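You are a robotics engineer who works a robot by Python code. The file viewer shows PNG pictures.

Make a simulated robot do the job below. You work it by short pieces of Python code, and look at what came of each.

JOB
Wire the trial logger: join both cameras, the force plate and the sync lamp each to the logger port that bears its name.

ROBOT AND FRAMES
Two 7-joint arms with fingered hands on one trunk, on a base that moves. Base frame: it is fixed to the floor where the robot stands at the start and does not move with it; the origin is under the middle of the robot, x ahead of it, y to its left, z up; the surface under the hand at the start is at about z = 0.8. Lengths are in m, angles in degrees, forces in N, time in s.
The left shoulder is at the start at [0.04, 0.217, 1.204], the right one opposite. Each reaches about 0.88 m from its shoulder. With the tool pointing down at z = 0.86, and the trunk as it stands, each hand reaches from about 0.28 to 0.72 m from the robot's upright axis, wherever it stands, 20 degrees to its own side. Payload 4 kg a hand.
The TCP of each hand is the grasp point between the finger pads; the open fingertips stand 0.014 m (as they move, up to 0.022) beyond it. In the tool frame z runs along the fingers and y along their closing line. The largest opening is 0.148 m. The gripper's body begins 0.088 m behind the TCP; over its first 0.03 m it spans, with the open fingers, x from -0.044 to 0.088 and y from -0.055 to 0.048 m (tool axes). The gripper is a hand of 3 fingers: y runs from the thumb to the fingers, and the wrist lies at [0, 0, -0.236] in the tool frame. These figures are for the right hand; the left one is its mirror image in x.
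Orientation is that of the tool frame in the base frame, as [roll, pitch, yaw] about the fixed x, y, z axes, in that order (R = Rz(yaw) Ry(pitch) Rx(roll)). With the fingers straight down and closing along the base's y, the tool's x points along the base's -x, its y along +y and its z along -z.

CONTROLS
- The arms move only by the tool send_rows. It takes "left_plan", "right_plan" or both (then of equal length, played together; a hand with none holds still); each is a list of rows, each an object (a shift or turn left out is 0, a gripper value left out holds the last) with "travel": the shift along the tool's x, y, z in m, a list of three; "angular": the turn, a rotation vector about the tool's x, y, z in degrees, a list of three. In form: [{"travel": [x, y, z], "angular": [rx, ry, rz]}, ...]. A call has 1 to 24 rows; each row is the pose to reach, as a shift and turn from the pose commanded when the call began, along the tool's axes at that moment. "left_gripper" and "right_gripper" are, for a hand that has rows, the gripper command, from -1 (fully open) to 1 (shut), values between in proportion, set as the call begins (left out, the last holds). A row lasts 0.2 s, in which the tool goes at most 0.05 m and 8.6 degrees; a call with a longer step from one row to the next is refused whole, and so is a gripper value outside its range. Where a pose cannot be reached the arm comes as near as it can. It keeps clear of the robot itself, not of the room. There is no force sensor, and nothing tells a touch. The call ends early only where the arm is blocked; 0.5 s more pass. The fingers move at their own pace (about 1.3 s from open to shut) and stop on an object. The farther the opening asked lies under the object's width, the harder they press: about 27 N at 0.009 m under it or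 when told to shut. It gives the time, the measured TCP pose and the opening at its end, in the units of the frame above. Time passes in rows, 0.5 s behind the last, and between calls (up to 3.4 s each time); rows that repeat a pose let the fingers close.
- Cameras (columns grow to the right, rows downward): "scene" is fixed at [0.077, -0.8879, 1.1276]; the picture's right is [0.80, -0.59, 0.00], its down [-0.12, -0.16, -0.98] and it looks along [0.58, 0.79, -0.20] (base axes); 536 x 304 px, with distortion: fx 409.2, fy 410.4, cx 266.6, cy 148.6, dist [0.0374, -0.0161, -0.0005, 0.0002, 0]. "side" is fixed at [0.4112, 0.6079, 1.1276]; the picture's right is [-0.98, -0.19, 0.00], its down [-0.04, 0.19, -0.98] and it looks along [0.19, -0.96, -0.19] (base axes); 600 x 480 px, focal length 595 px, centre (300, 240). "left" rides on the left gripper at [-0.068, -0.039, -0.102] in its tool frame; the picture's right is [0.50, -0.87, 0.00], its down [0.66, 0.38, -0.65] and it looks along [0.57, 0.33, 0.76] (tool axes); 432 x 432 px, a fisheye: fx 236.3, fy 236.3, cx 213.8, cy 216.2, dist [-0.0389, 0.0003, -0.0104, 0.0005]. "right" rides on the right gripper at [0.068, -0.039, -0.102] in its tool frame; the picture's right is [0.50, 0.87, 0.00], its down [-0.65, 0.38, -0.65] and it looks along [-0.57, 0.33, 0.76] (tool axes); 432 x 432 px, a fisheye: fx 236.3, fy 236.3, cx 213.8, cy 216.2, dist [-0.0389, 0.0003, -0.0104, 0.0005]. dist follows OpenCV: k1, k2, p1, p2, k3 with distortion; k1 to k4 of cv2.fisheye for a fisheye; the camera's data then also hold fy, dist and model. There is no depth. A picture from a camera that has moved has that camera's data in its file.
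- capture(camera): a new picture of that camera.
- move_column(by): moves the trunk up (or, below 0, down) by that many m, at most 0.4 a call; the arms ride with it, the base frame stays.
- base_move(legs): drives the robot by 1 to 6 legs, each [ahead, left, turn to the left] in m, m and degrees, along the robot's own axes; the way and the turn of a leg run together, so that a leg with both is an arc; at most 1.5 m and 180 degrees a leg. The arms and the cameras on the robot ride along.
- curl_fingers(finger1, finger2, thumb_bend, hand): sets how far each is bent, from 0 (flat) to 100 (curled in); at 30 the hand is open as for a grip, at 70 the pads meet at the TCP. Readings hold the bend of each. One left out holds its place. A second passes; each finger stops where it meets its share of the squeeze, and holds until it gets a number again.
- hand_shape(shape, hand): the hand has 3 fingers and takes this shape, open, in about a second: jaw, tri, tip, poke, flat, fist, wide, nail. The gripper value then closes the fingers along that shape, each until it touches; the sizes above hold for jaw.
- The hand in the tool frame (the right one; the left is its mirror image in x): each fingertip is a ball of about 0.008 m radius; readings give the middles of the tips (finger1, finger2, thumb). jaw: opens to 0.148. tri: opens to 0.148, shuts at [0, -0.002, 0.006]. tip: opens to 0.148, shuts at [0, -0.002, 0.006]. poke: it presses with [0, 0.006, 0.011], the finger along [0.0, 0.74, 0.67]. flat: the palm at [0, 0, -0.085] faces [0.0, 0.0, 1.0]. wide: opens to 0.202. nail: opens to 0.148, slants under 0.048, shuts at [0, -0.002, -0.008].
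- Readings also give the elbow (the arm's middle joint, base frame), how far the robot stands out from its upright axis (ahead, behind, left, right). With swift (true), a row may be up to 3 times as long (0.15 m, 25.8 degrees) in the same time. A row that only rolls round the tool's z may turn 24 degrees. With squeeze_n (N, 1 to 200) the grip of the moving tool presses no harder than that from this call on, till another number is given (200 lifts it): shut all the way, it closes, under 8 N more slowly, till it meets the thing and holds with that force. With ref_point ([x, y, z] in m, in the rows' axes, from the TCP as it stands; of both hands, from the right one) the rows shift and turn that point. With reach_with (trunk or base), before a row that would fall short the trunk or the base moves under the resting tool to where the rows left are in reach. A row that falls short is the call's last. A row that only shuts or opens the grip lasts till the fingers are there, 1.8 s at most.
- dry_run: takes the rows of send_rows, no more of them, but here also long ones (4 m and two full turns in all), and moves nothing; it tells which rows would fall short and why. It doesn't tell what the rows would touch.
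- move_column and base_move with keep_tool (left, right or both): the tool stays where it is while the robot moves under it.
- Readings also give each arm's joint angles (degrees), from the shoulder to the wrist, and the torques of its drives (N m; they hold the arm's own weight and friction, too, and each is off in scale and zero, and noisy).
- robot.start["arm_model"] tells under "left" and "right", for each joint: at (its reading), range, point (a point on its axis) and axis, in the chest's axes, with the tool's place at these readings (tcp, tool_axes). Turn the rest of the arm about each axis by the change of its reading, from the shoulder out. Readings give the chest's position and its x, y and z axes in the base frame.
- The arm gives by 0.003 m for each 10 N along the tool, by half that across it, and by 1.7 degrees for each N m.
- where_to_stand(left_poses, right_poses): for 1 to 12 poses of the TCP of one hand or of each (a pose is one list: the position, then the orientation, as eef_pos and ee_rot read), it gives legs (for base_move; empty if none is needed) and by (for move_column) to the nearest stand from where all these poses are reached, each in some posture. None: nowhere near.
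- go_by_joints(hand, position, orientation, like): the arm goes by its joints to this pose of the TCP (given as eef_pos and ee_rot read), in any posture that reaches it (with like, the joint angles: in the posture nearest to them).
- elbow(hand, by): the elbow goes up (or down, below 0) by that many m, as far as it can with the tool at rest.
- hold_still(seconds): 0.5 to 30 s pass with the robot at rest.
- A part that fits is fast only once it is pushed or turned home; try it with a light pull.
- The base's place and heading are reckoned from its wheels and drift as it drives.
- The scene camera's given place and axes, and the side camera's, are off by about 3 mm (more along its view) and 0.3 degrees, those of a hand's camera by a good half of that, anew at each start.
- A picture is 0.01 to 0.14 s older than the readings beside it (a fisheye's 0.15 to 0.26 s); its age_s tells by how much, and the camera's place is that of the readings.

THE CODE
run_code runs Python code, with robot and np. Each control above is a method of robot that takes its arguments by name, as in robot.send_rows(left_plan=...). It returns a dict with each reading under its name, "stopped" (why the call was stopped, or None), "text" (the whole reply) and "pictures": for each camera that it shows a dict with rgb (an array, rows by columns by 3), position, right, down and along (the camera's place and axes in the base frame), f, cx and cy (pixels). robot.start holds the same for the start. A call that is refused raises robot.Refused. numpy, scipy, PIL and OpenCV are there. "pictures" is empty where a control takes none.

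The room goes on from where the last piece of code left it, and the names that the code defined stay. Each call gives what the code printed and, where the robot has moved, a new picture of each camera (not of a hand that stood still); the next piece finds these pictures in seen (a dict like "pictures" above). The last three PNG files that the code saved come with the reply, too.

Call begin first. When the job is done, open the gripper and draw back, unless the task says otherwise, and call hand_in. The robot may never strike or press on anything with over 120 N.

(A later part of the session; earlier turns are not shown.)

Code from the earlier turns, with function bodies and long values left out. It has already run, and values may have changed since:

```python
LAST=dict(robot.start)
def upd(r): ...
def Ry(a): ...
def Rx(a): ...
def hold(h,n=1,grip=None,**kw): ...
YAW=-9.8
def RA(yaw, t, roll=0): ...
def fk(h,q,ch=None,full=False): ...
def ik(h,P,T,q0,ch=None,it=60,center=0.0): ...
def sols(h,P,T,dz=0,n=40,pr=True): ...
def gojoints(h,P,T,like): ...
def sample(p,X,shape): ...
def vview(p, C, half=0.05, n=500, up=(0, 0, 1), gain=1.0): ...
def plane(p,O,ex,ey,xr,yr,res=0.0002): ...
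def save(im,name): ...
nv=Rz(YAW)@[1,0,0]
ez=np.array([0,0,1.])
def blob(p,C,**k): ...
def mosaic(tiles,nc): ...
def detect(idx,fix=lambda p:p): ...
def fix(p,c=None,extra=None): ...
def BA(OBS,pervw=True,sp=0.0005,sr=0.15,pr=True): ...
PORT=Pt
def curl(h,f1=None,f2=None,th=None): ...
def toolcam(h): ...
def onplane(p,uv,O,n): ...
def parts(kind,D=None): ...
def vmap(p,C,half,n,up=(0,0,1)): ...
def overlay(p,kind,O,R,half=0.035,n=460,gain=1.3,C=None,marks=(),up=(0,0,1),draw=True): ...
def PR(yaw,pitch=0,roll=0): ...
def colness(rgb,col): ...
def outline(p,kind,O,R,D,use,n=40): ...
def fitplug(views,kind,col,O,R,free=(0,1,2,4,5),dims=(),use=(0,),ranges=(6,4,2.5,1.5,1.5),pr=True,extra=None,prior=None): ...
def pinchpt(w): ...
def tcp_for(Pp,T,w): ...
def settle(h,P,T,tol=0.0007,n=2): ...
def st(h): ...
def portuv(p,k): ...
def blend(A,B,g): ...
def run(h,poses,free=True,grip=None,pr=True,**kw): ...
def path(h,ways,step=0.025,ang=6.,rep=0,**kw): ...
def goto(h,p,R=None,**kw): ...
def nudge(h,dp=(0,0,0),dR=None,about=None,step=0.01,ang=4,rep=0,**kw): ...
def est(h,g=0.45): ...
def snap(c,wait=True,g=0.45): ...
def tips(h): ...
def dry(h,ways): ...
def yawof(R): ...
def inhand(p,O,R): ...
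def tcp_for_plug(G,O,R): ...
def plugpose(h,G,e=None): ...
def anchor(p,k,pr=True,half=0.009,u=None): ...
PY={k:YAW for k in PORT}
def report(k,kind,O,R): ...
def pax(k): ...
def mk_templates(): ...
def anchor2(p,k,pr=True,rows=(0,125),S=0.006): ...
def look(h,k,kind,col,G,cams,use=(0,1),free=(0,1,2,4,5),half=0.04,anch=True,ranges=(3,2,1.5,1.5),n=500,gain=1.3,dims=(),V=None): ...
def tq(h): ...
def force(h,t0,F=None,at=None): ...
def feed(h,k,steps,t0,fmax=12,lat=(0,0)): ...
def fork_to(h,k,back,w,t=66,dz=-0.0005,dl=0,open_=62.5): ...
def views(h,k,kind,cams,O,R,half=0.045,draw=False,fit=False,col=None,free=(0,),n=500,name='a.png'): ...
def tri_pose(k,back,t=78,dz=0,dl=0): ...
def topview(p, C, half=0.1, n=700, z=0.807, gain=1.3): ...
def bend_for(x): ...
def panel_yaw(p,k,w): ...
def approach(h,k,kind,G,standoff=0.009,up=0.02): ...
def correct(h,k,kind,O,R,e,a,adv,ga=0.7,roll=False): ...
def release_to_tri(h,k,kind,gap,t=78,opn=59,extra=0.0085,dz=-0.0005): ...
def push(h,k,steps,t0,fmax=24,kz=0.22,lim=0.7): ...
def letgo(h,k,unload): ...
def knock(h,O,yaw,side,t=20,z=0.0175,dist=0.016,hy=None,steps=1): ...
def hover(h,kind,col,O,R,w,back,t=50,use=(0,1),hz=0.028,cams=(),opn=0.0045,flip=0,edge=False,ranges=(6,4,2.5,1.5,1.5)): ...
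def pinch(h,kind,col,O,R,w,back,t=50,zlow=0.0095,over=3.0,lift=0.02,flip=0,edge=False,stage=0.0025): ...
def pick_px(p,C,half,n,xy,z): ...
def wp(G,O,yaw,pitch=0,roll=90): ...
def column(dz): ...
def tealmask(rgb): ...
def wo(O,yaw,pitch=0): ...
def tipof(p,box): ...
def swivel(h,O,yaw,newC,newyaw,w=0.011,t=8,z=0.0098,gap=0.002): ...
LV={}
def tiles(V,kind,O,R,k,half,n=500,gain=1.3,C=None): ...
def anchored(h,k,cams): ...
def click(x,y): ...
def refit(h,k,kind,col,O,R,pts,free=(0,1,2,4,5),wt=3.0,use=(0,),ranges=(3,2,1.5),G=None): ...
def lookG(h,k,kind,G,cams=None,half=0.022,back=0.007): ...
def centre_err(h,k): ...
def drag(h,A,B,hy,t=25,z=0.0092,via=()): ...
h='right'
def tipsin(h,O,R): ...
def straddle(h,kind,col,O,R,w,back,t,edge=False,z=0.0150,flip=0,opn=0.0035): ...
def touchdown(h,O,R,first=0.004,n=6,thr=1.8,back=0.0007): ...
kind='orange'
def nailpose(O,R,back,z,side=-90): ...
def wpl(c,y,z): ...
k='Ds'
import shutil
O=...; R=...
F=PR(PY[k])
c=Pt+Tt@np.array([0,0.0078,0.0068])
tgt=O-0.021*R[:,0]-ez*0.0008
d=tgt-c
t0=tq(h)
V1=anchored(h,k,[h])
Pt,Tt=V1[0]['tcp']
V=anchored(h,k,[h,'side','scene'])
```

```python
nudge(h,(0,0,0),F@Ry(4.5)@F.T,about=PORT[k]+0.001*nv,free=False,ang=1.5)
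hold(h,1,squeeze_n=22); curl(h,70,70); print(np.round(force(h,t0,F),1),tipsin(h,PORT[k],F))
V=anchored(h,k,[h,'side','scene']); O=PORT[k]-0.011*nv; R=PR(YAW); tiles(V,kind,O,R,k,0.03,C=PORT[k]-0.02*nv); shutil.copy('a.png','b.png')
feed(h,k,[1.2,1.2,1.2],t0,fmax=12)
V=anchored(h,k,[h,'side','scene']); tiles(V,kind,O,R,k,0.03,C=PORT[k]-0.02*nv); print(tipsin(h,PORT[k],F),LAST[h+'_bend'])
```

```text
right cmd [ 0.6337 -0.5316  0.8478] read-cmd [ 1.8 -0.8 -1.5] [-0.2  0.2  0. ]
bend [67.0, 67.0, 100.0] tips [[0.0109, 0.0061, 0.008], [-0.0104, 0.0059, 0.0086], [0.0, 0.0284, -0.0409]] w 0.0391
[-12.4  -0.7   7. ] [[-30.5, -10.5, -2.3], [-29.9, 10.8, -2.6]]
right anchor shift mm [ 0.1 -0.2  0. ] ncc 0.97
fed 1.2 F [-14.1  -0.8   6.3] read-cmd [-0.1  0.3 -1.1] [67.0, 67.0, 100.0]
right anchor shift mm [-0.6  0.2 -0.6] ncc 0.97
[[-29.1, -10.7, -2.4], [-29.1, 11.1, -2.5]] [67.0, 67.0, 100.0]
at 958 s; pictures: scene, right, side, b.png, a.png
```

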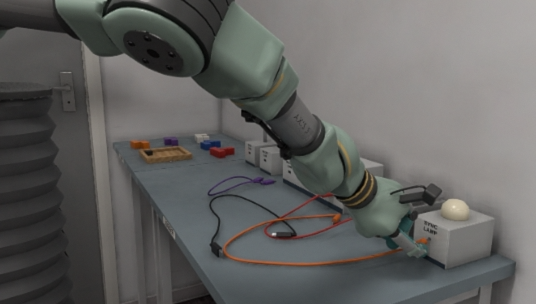

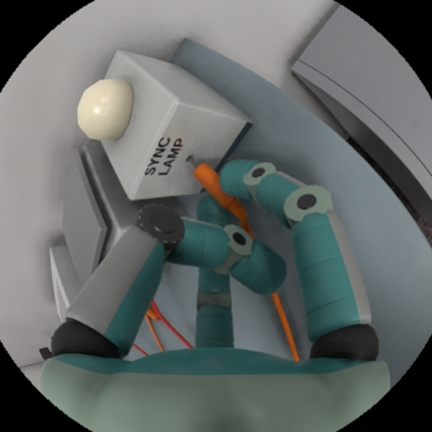

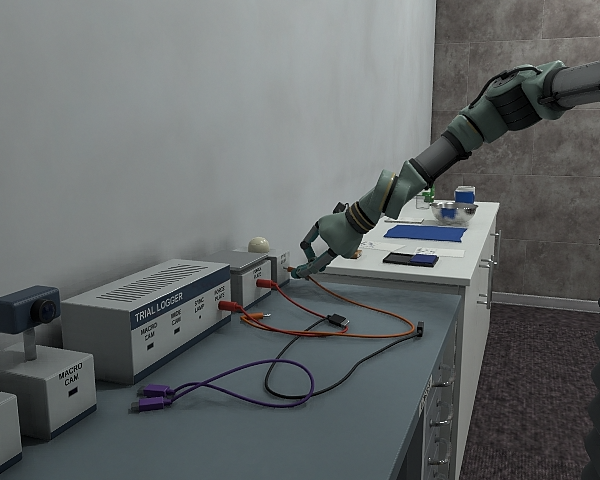

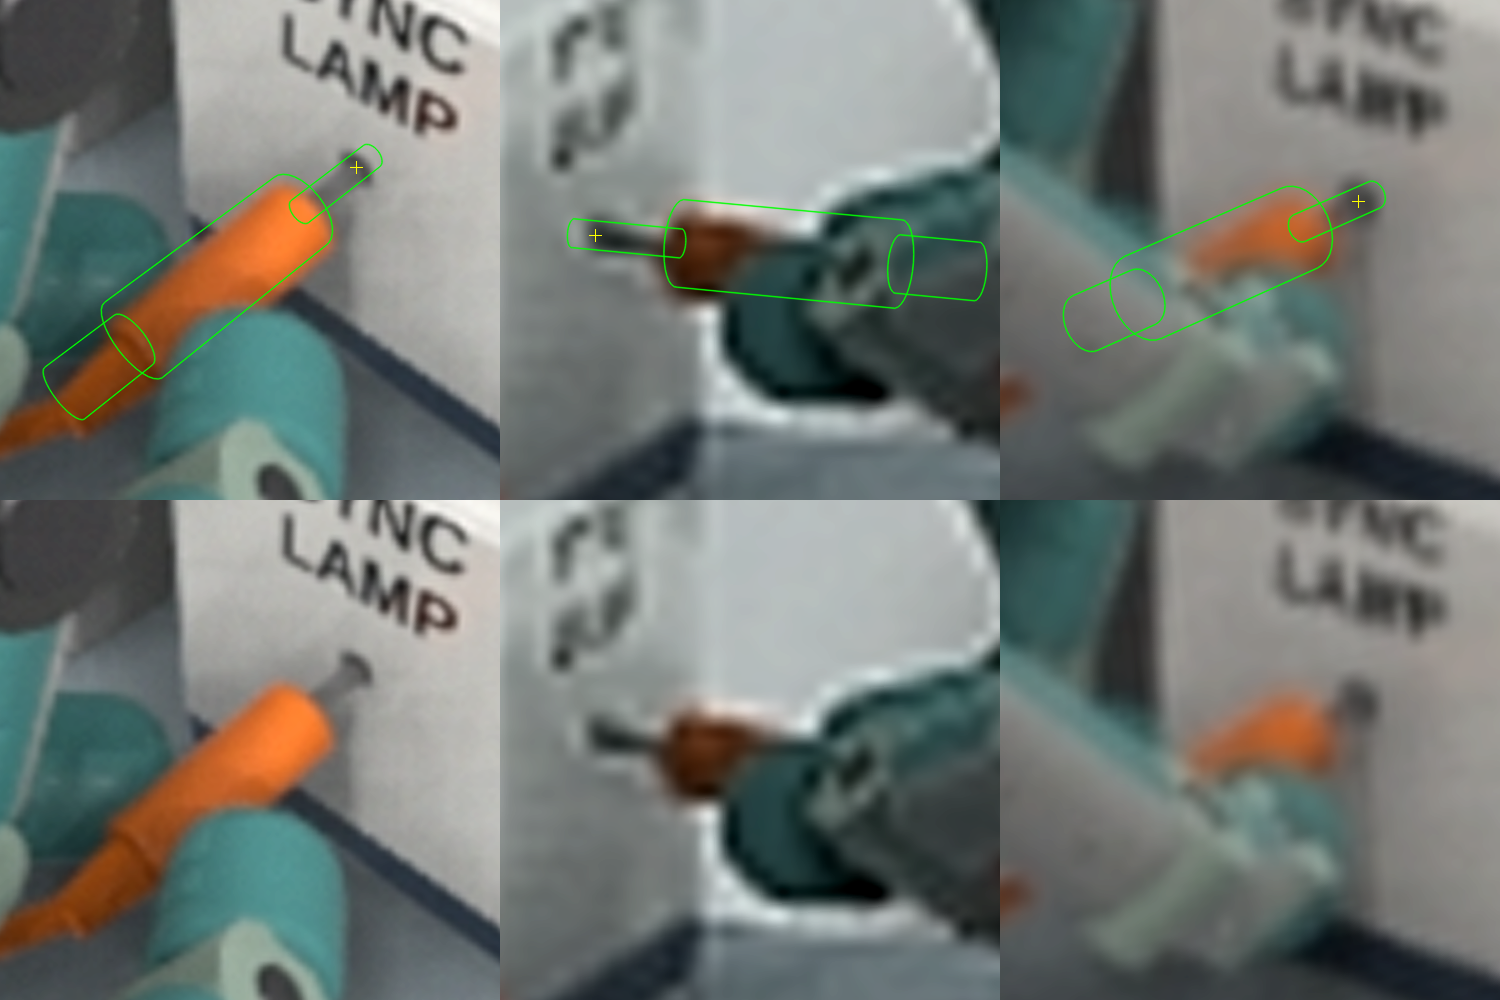

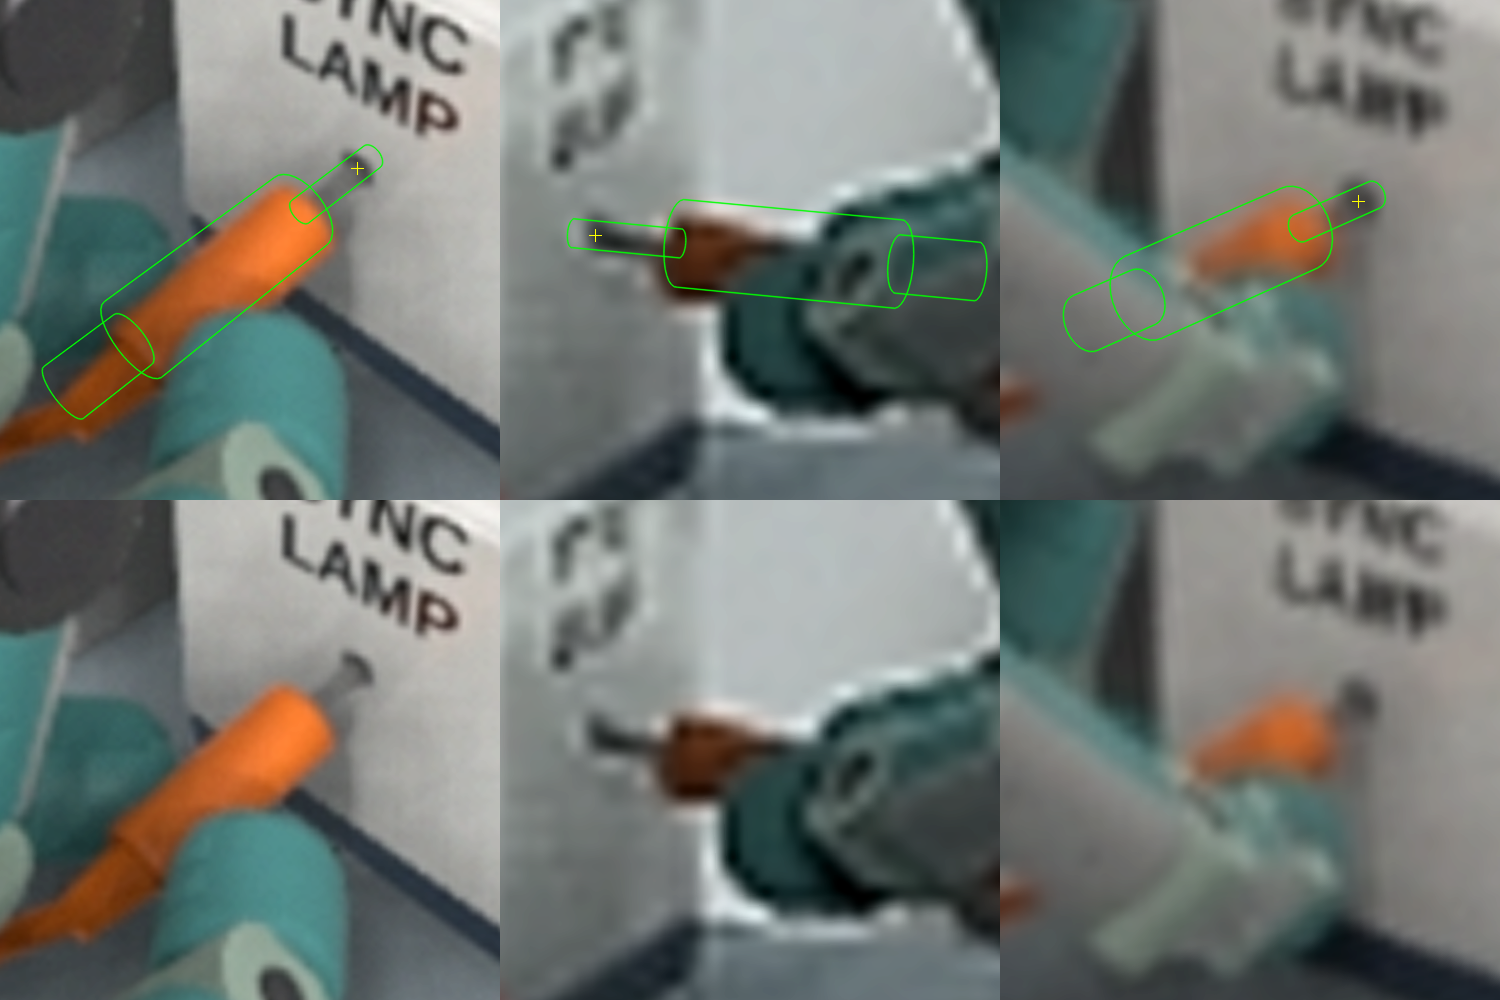

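```python
nudge(h,ez*0.0028,free=False,step=0.001); t0=tq(h); print(tipsin(h,PORT[k],F))
for i in range(3):
    feed(h,k,[1.2],t0,fmax=12,lat=(0,0.35)); print(tipsin(h,PORT[k],F))
V=anchored(h,k,[h,'side','scene']); tiles(V,kind,O,R,k,0.03,C=PORT[k]-0.02*nv); print(tipsin(h,PORT[k],F),LAST[h+'_bend'])
```

```text
right cmd [ 0.6349 -0.5318  0.8506] read-cmd [-0.3  0.4 -0.1] [0.  0.2 0.1]
[[-29.2, -10.7, 0.9], [-29.2, 11.1, 0.8]]
fed 1.2 F [-4.8  0.1  3.2] read-cmd [ 0.2  0.5 -2.4] [67.0, 66.0, 100.0]
[[-27.8, -10.6, 0.3], [-27.8, 11.2, 0.2]]
fed 1.2 F [-5.4 -0.1  2.3] read-cmd [-0.3  0.3 -1.4] [67.0, 66.0, 100.0]
[[-28.4, -10.0, 0.4], [-27.9, 11.9, 0.7]]
fed 1.2 F [-4.4  0.   2.6] read-cmd [-0.2  0.3 -1.8] [67.0, 66.0, 100.0]
[[-27.1, -10.0, 0.6], [-26.7, 11.9, 0.9]]
right anchor shift mm [-0.8 -0.7 -1.2] ncc 0.97
[[-27.1, -10.0, 0.7], [-26.6, 11.9, 1.0]] [67.0, 66.0, 100.0]
at 961 s; pictures: scene, right, side, a.png
```

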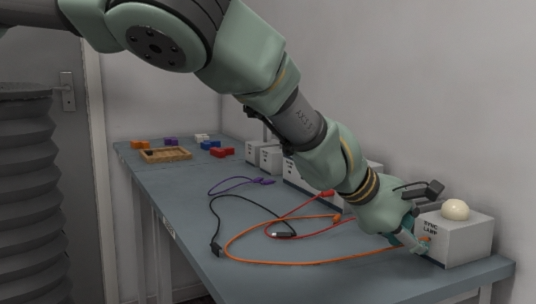

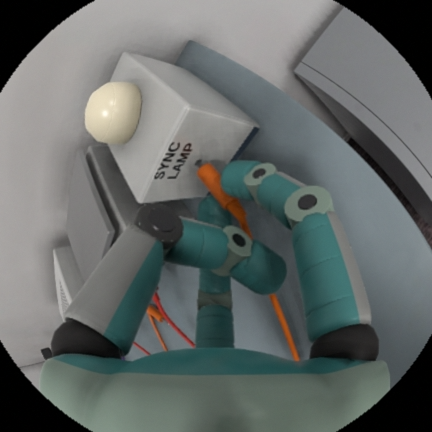

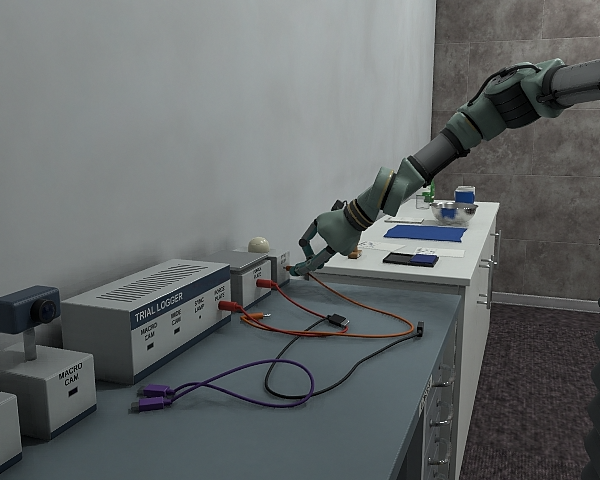

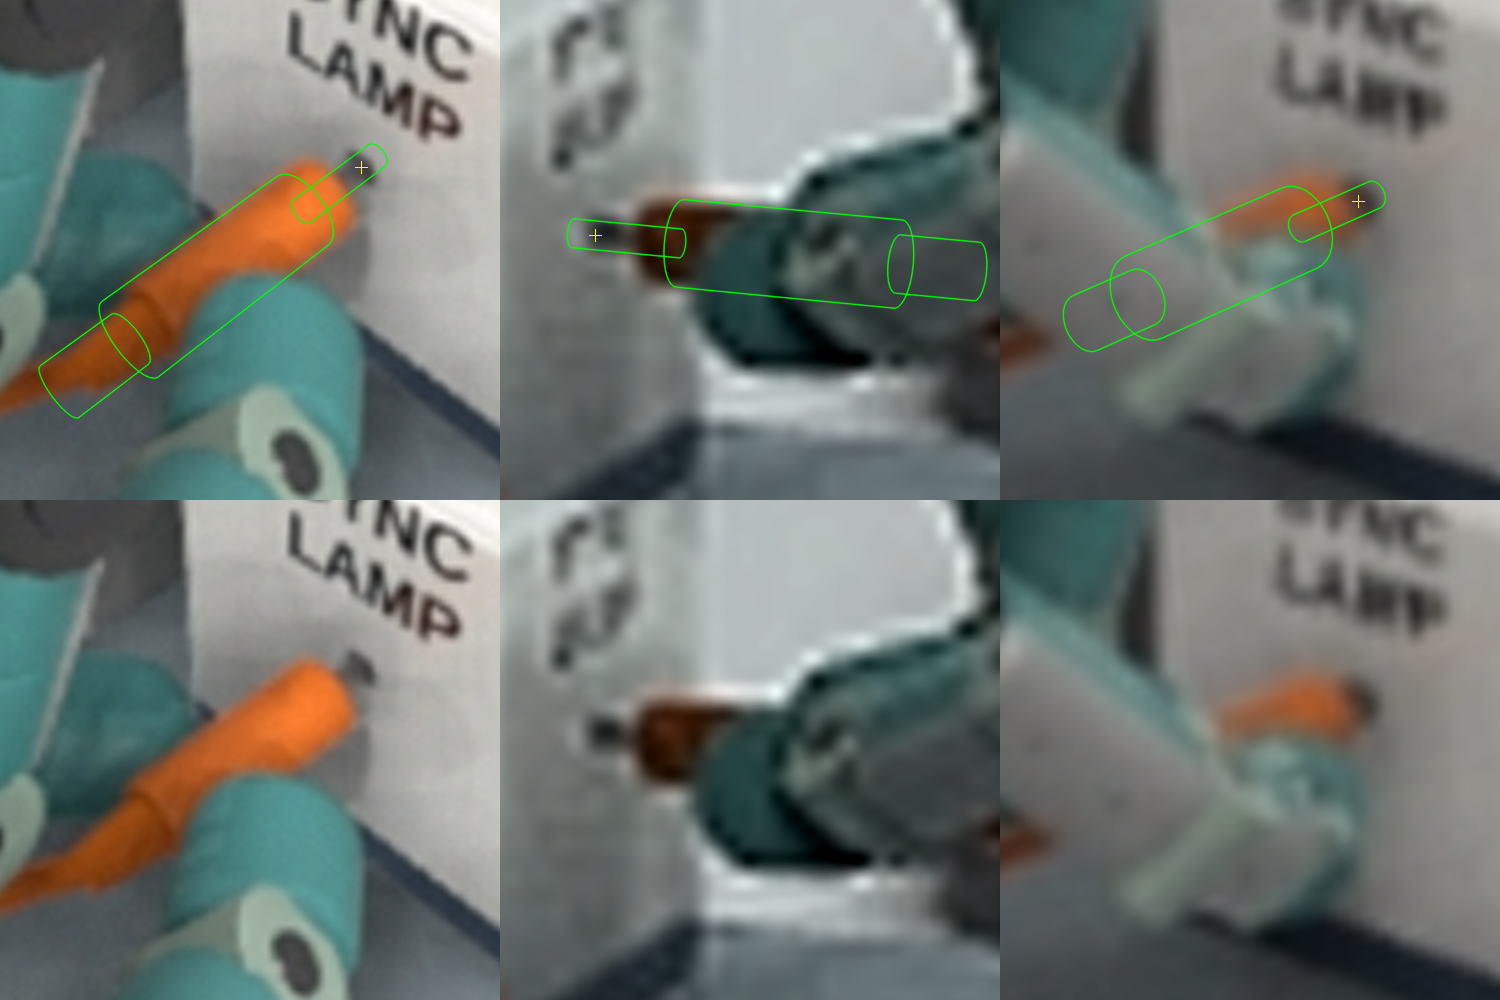

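```python
for i in range(5):
    feed(h,k,[1.3],t0,fmax=16,lat=(0,0.1)); print(tipsin(h,PORT[k],F))
    if np.linalg.norm(force(h,t0,F))>15: break
V=anchored(h,k,[h,'side','scene']); O=PORT[k]-0.000*nv; tiles(V,kind,O,R,k,0.03,C=PORT[k]-0.015*nv); print(tipsin(h,PORT[k],F),LAST[h+'_bend'])
```

```text
fed 1.3 F [-4.8 -0.1  2.1] read-cmd [-0.9  0.2 -1.6] [67.0, 66.0, 100.0]
[[-26.2, -10.0, 0.8], [-25.7, 11.9, 1.1]]
fed 1.3 F [-6.2 -0.4  2.6] read-cmd [-1.6  1.4 -1. ] [67.0, 66.0, 100.0]
[[-25.2, -9.5, 1.2], [-24.7, 12.4, 1.4]]
fed 1.3 F [-8.2 -0.4  2.8] read-cmd [-2.1 -0.  -2.1] [66.0, 66.0, 100.0]
[[-23.6, -11.5, -0.0], [-23.6, 11.7, 1.1]]
fed 1.3 F [-9.5 -0.1  2.7] read-cmd [-2.  -0.1 -2. ] [66.0, 66.0, 100.0]
[[-22.3, -11.5, 0.1], [-22.8, 11.2, -0.9]]
fed 1.3 F [-10.2   0.4   2.9] read-cmd [-3.1  0.9 -2.2] [66.0, 66.0, 100.0]
[[-22.5, -8.8, -0.0], [-21.8, 11.3, -0.7]]
right anchor shift mm [-2.2  0.6 -2. ] ncc 0.98
[[-22.5, -8.8, -0.0], [-21.8, 11.3, -0.6]] [66.0, 66.0, 100.0]
at 964 s; pictures: scene, right, side, a.png
```

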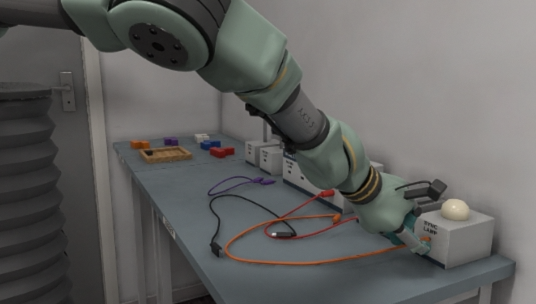

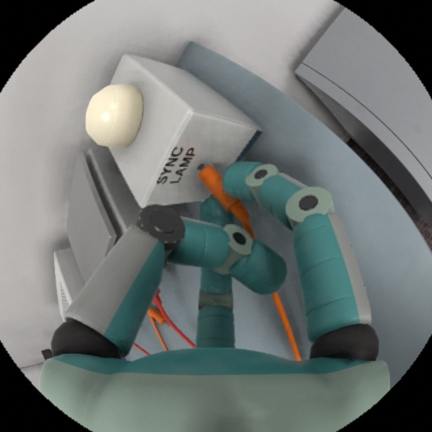

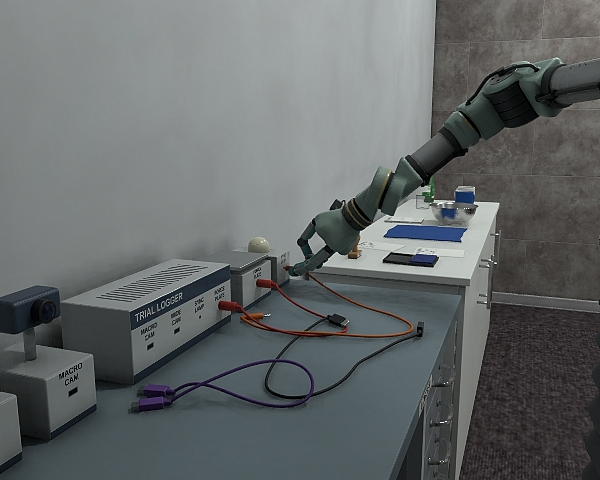

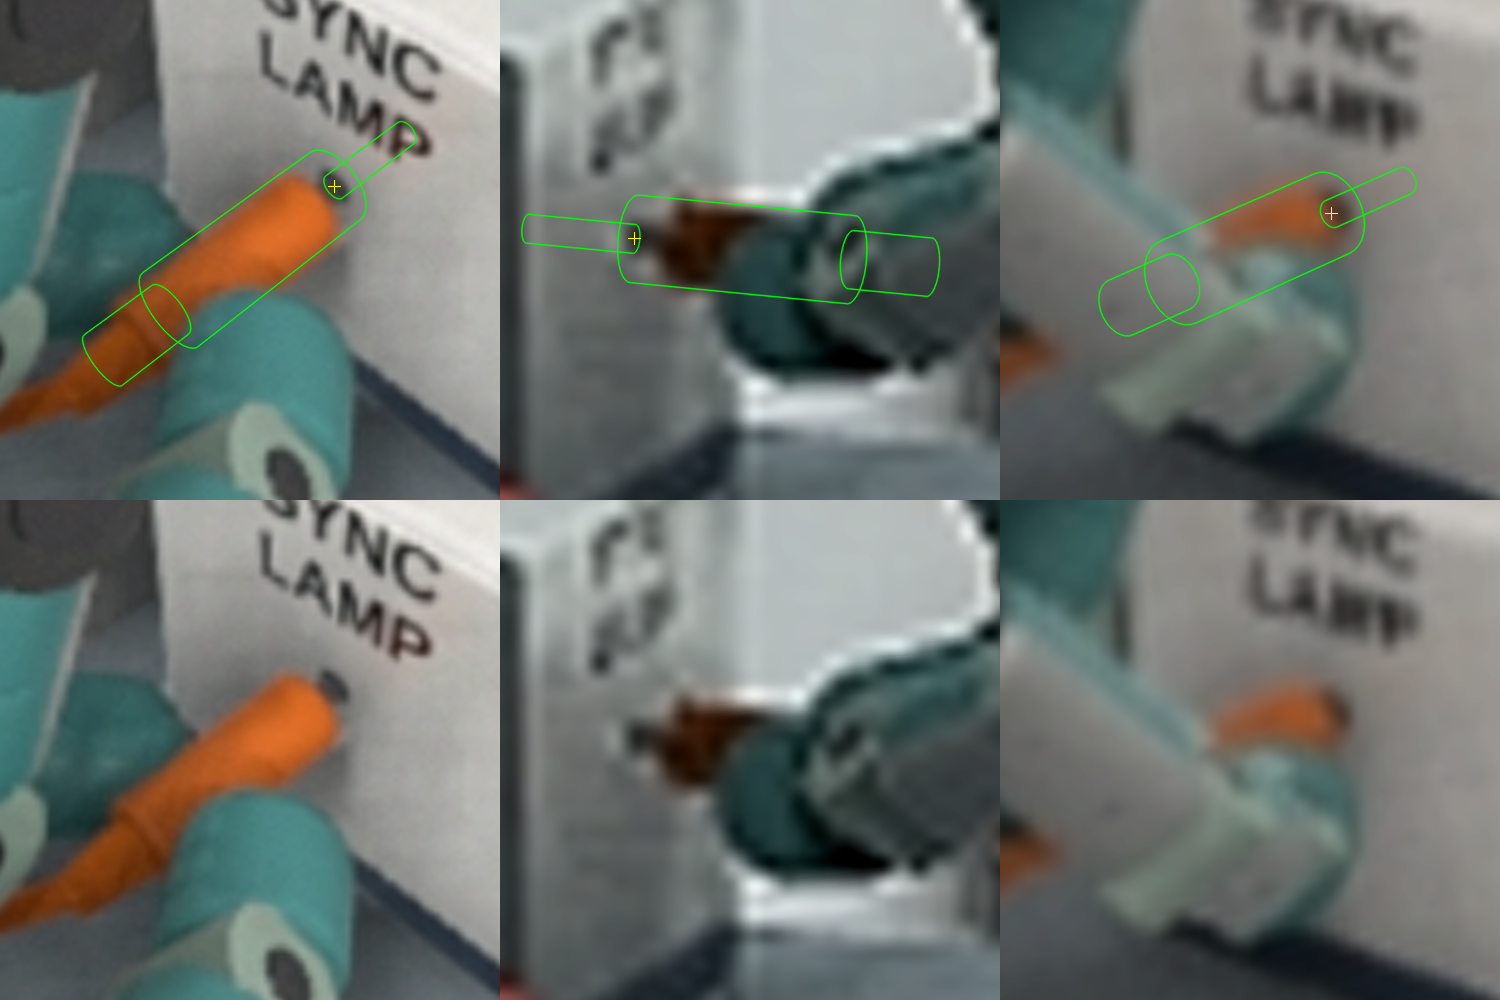

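```python
nudge(h,-nv*0.003-ez*0.001,free=False,step=0.0015); hold(h,1,squeeze_n=200)
release_to_tri(h,k,'orange',0.005,extra=0.0075,dz=-0.001)
V=anchored(h,k,[h,'side','scene']); O=PORT[k]-0.005*nv
O,R,_=fitplug(V,kind,'orange',O,PR(YAW),free=(0,4,5),use=(0,),ranges=(4,3,2,1.5)); report(k,kind,O,R)
tiles(V,kind,O,R,k,0.045,C=PORT[k]-0.03*nv); Pt,Tt=V[0]['tcp']; print('tripod centre',np.round(F.T@(Pt+Tt@np.array([0,0,0.006])-PORT[k])*1000,1),np.round((tips(h)-PORT[k])@F*1000,1))
```

```text
right cmd [ 0.6419 -0.533   0.8512] read-cmd [ 0.3 -1.3  0.3] [0.  0.4 0.1]
right cmd [ 0.6407 -0.5328  0.8512] read-cmd [ 1.3 -1.4  0.1] [0.  0.4 0.1]
bend [59.0, 59.0, 100.0] tips [[0.0237, 0.0143, 0.0057], [-0.0251, 0.0146, 0.0052], [0.0001, 0.0294, -0.0368]] w 0.0373
right cmd [ 0.6367 -0.532   0.8628] read-cmd [-0.5  0.9 -2.1] [-0.2  0.2  0.1]
right cmd [ 0.615  -0.5283  0.8827] read-cmd [ 0.  -0.6 -0.9] [-0.2  0.2 -0. ]
bend [60.0, 60.0, 58.0] tips [[0.023, 0.0143, 0.0059], [-0.0234, 0.0139, 0.0058], [-0.0002, -0.0228, 0.0008]] w 0.0285
right cmd [ 0.6206 -0.5298  0.84  ] read-cmd [0.3 0.3 0.4] [ 0.   0.1 -0.4]
[46.5, 62.9, -86.8, 77.0, -41.6, -42.7, -26.6]
right anchor shift mm [ 0.1 -0.1  0.2] ncc 0.92
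O [ 0.6605 -0.5368  0.8397] ypr [-8.5 -2.8 -0. ] {} n [65, 24, 27] med 0.30 sd [0.32 1.03 1.13]
tip (ahead,left,up) mm [8.2  0.31 0.68] yaw,pitch(down+),roll [ 1.3 -2.8 -0. ]
tripod centre [-40.4  -0.1  -0.7] [[-42.6 -18.3 -11.3]
 [-43.3  19.3 -11.2]
 [-35.8  -0.2  20.3]]
at 974 s; pictures: scene, right, side, a.png
```

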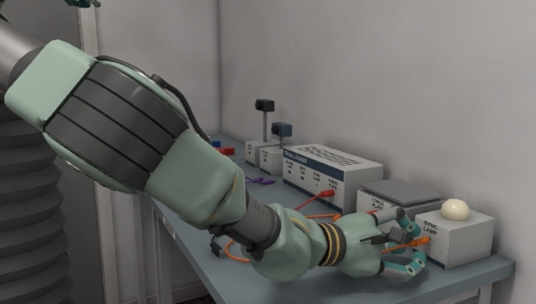

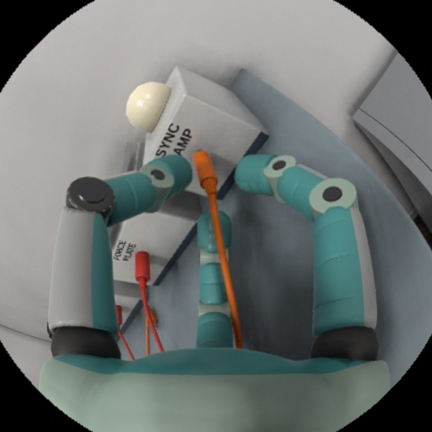

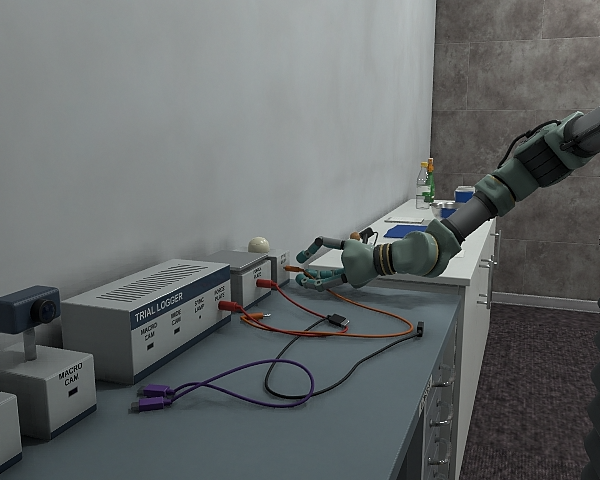

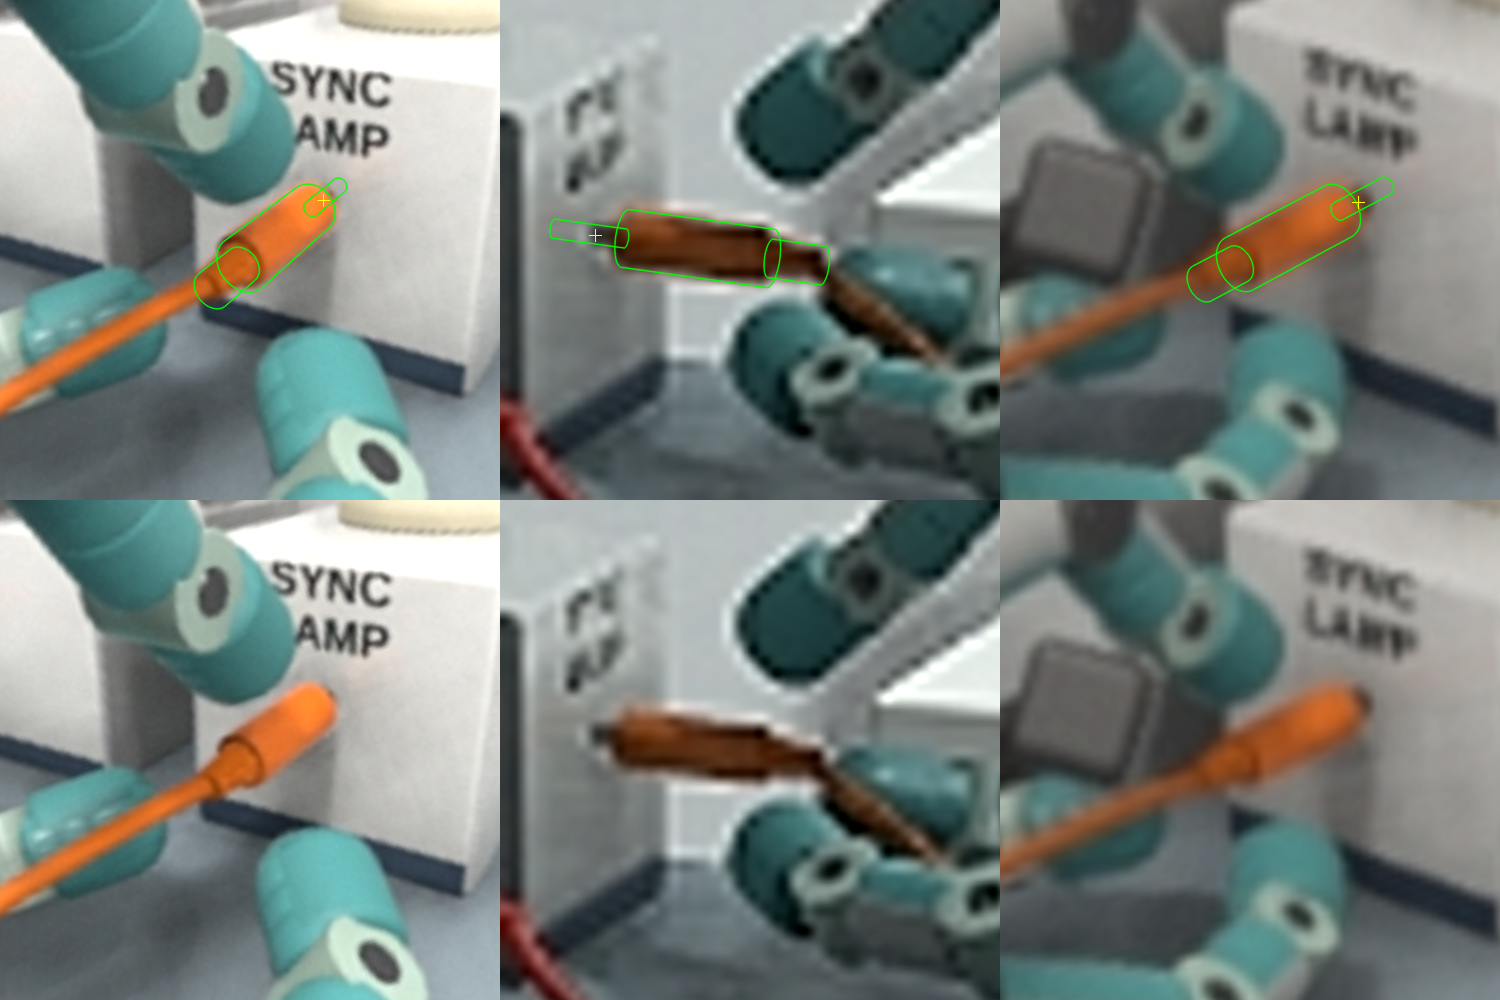

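```python
nudge(h,nv*0.002-ez*0.0005,free=False); t0=tq(h)
hold(h,3,grip=1.0); print(np.round(force(h,t0,F),1),np.round((tips(h)-PORT[k])@F*1000,1).tolist())
push(h,k,[1.5,1.5,1.5,1.5,1.5,1.2,1.2,1.2,1,1],t0,fmax=22)
V=anchored(h,k,[h,'side','scene']); O=PORT[k]-0.000*nv; R=PR(YAW); tiles(V,kind,O,R,k,0.035,C=PORT[k]-0.02*nv); print(np.round((tips(h)-PORT[k])@F*1000,1).tolist())
```

```text
right cmd [ 0.6225 -0.5302  0.8395] read-cmd [ 0.1 -0.7 -0.8] [ 0.1  0.2 -0.2]
[-0.2 -0.5  1.3] [[-39.3, -7.8, -5.8], [-38.8, 6.7, -4.6], [-37.8, 0.2, 7.4]]
fed 1.5 lat [-0.1  0.3] F [-3.9  0.1  1.6] read-cmd [-0.9 -0.2 -0.5] [70.0, 70.0, 68.0]
fed 3.0 lat [0.  0.3] F [-9.7 -0.1  2.8] read-cmd [-1.9  0.2 -0.6] [70.0, 70.0, 69.0]
fed 4.5 lat [-0.   0.4] F [-10.9  -0.1   3.1] read-cmd [-3.1 -0.1 -1.4] [70.0, 70.0, 69.0]
fed 6.0 lat [-0.   0.4] F [-14.1  -0.1   2.9] read-cmd [-3.9  0.7  0. ] [70.0, 70.0, 69.0]
fed 7.5 lat [-0.   0.3] F [-15.7  -0.2   3.1] read-cmd [-5.   0.9 -0.5] [70.0, 70.0, 69.0]
fed 8.7 lat [-0.   0.3] F [-10.1  -0.3   1.9] read-cmd [-3.9 -0.2 -0.8] [70.0, 70.0, 69.0]
fed 9.9 lat [-0.1  0.2] F [-13.4   0.1   3.2] read-cmd [-2.9 -1.1 -1.7] [70.0, 70.0, 69.0]
fed 11.1 lat [0.  0.4] F [-16.6   0.3   3.9] read-cmd [-3.8 -1.  -2.2] [70.0, 70.0, 69.0]
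fed 12.1 lat [0.1 0.5] F [-13.1  -0.1   1.7] read-cmd [-4.8 -0.6 -2.3] [70.0, 70.0, 69.0]
fed 13.1 lat [-0.   0.1] F [-20.1   0.8   2.9] read-cmd [-6.1  0.1 -2. ] [70.0, 70.0, 69.0]
right anchor shift mm [-1.   0.7 -2.8] ncc 0.96
[[-30.1, -7.2, -1.9], [-28.3, 5.1, -3.1], [-27.0, 0.3, 8.5]]
at 983 s; pictures: scene, right, side, a.png
```

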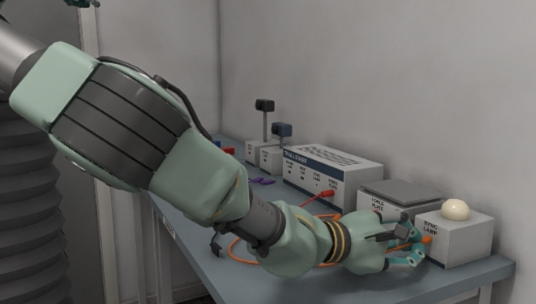

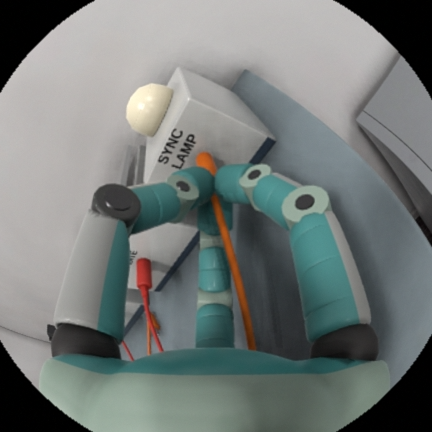

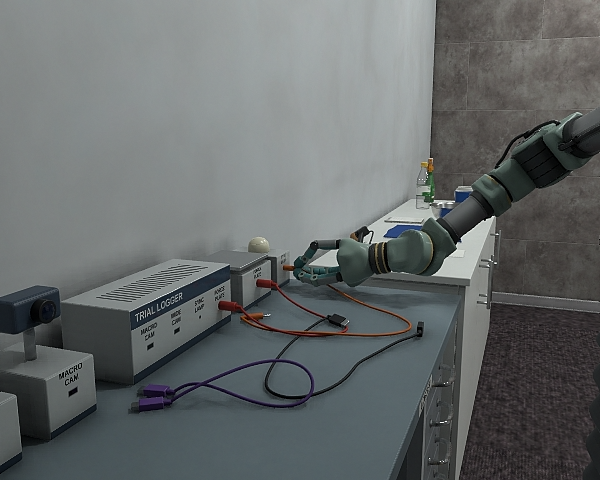

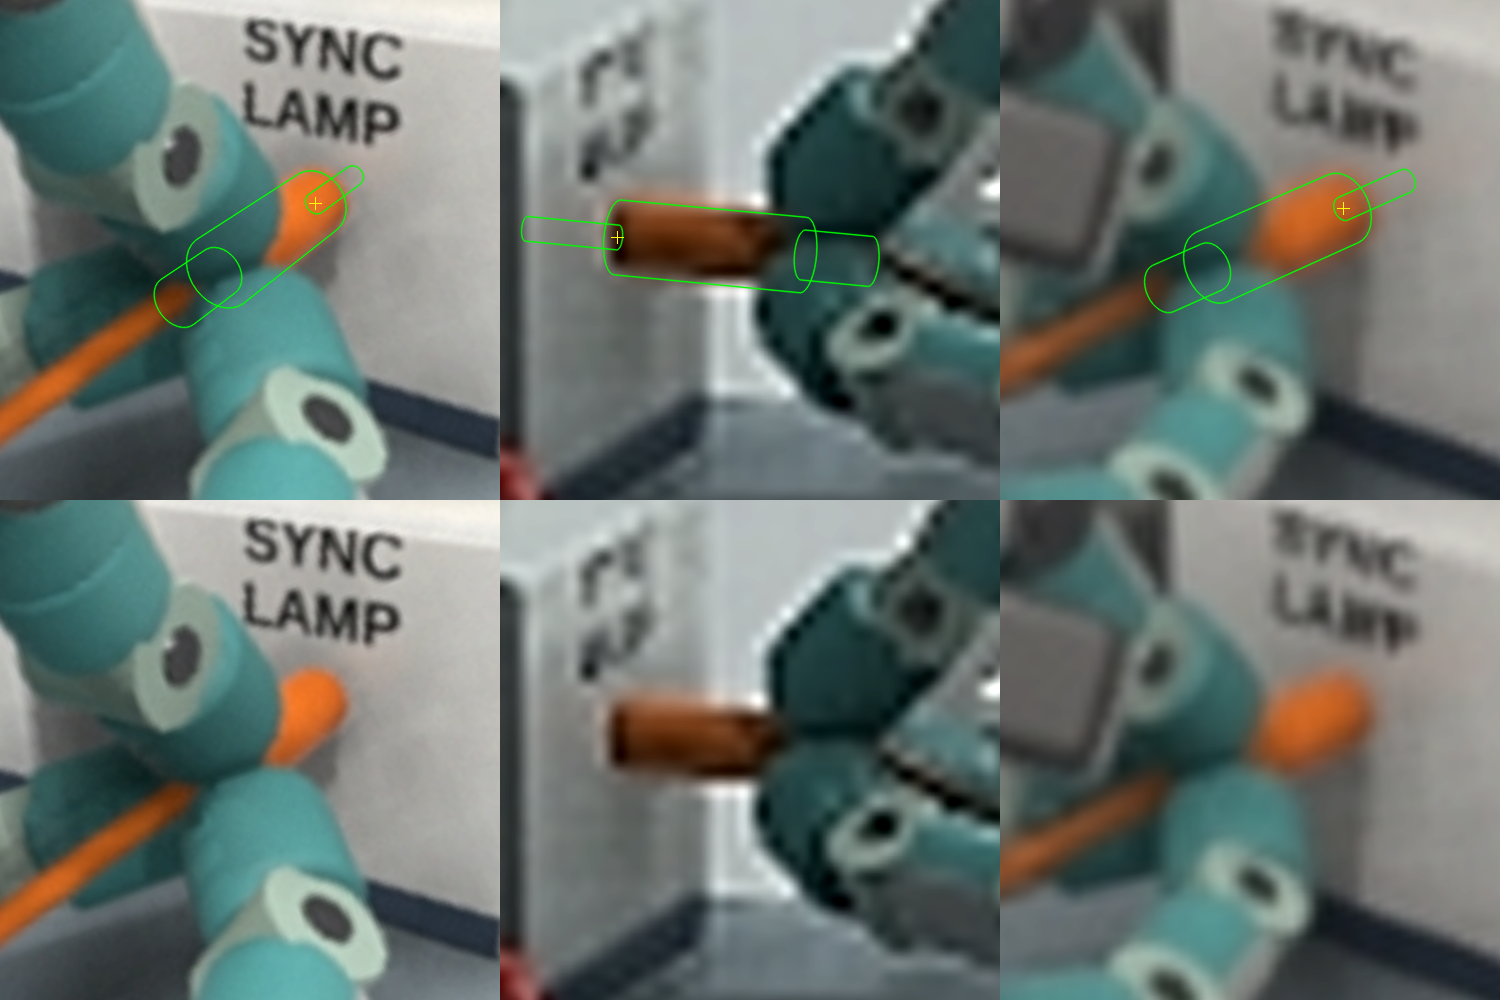

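```python
push(h,k,[1.0],t0,fmax=26)
letgo(h,k,-nv*0.0055-ez*0.002)
Vv,Og=views(h,k,'orange',[h,'side','scene'],PORT[k].copy(),PR(YAW),half=0.03,draw=True,fit=True,col='orange')
```

```text
fed 1.0 lat [0.2 0.2] F [-20.4   0.9   3.3] read-cmd [-6.9  0.1 -2.2] [70.0, 71.0, 69.0]
right cmd [ 0.631  -0.5316  0.8409] read-cmd [-1.9  0.5 -0.5] [ 0.1  0.1 -0.1]
F [-7.  -0.2  2. ]
right cmd [ 0.6231 -0.5301  0.8609] read-cmd [-0.3  1.1 -0.2] [ 0.1  0.2 -0.2]
right cmd [ 0.6035 -0.5267  0.901 ] read-cmd [ 0.9 -0.   0.4] [-0.1 -0.3  0.1]
bend [60.0, 60.0, 57.0] tips [[0.0228, 0.0129, 0.006], [-0.0224, 0.0139, 0.0054], [-0.0001, -0.0347, 0.0062]] w 0.0369
bend [60.0, 60.0, 100.0] tips [[0.0228, 0.0129, 0.006], [-0.0224, 0.0139, 0.0054], [-0.0005, 0.027, -0.0357]] w 0.0352
right anchor shift mm [-0.1  0.6  0.1] ncc 0.93
O [ 0.6656 -0.5377  0.8397] ypr [-9.8  0.   0. ] {} n [54, 25, 28] med 0.22 sd [0.22]
gap mm 0.6
at 991 s; pictures: scene, right, side, a.png
```

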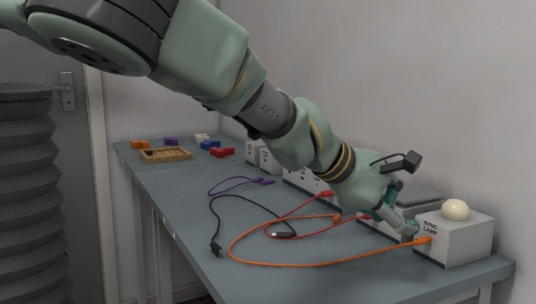

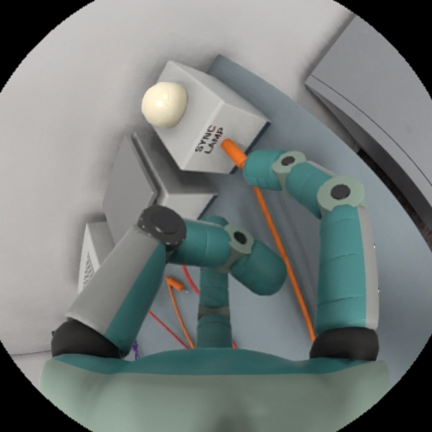

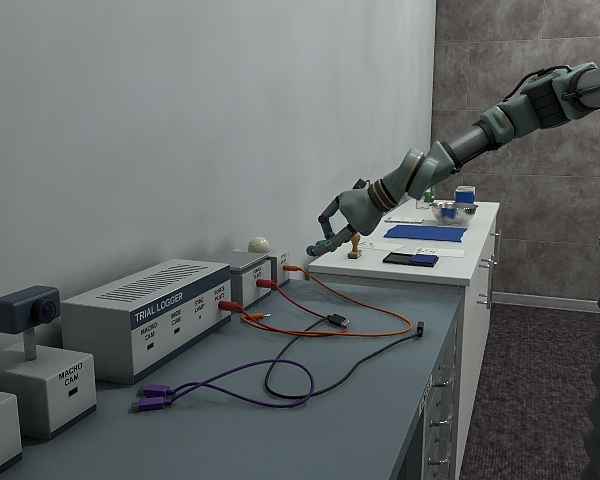

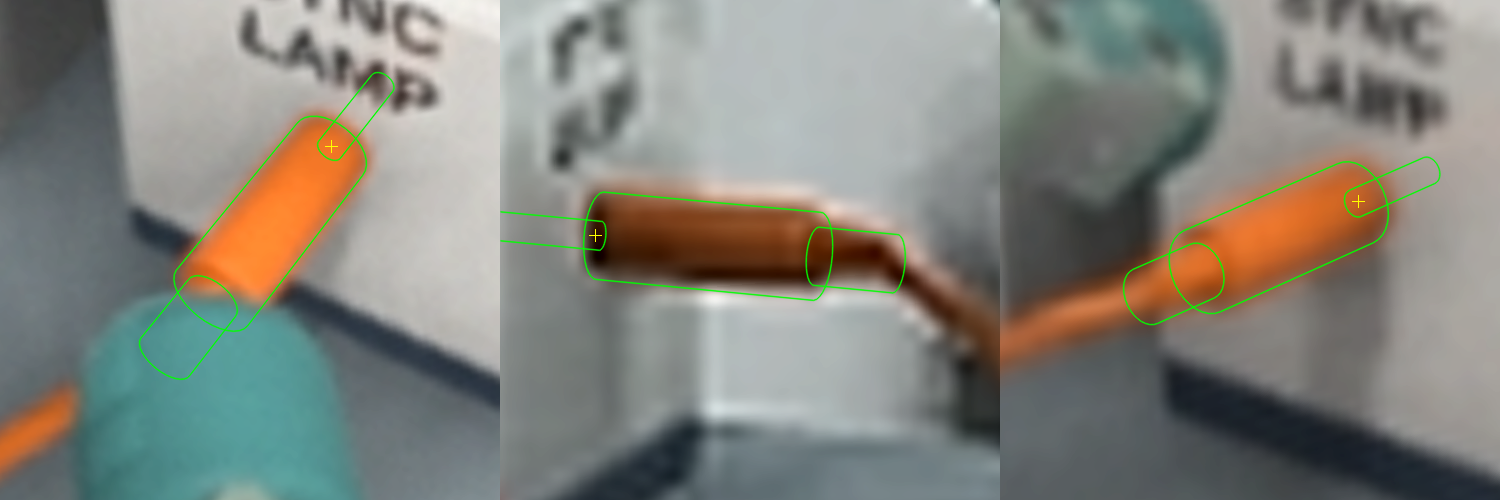

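```python
curl(h,55,55,57); r=upd(robot.hand_shape(shape='nail',hand=h)); hold(h,1,grip=-0.6)
path(h,[(np.array([0.57,-0.50,0.96]),RA(-25,40)),(np.array([0.56,-0.30,0.97]),RA(-70,0))],step=0.025,ang=7); print(LAST[h+'_joint angles'])
p1=snap(h); s1=snap('scene',wait=False); d1=snap('side',wait=False)
save(np.hstack([topview(p1,[0.56,-0.27],0.2,800,z=0.803),topview(d1,[0.56,-0.27],0.2,800,z=0.803,gain=1.8)]),'a.png')
```

```text
bend [55.0, 55.0, 57.0] tips [[0.031, 0.0185, 0.0056], [-0.0309, 0.0179, 0.0055], [-0.0002, -0.0224, -0.0028]] w 0.0358
right cmd [ 0.5602 -0.2997  0.97  ] read-cmd [ 1.4  2.1 -0.3] [ 0.  -0.1  0.1]
[106.2, 41.7, -116.8, 83.3, 130.8, -90.3, -46.3]
at 999 s; pictures: scene, right, side, a.png
```

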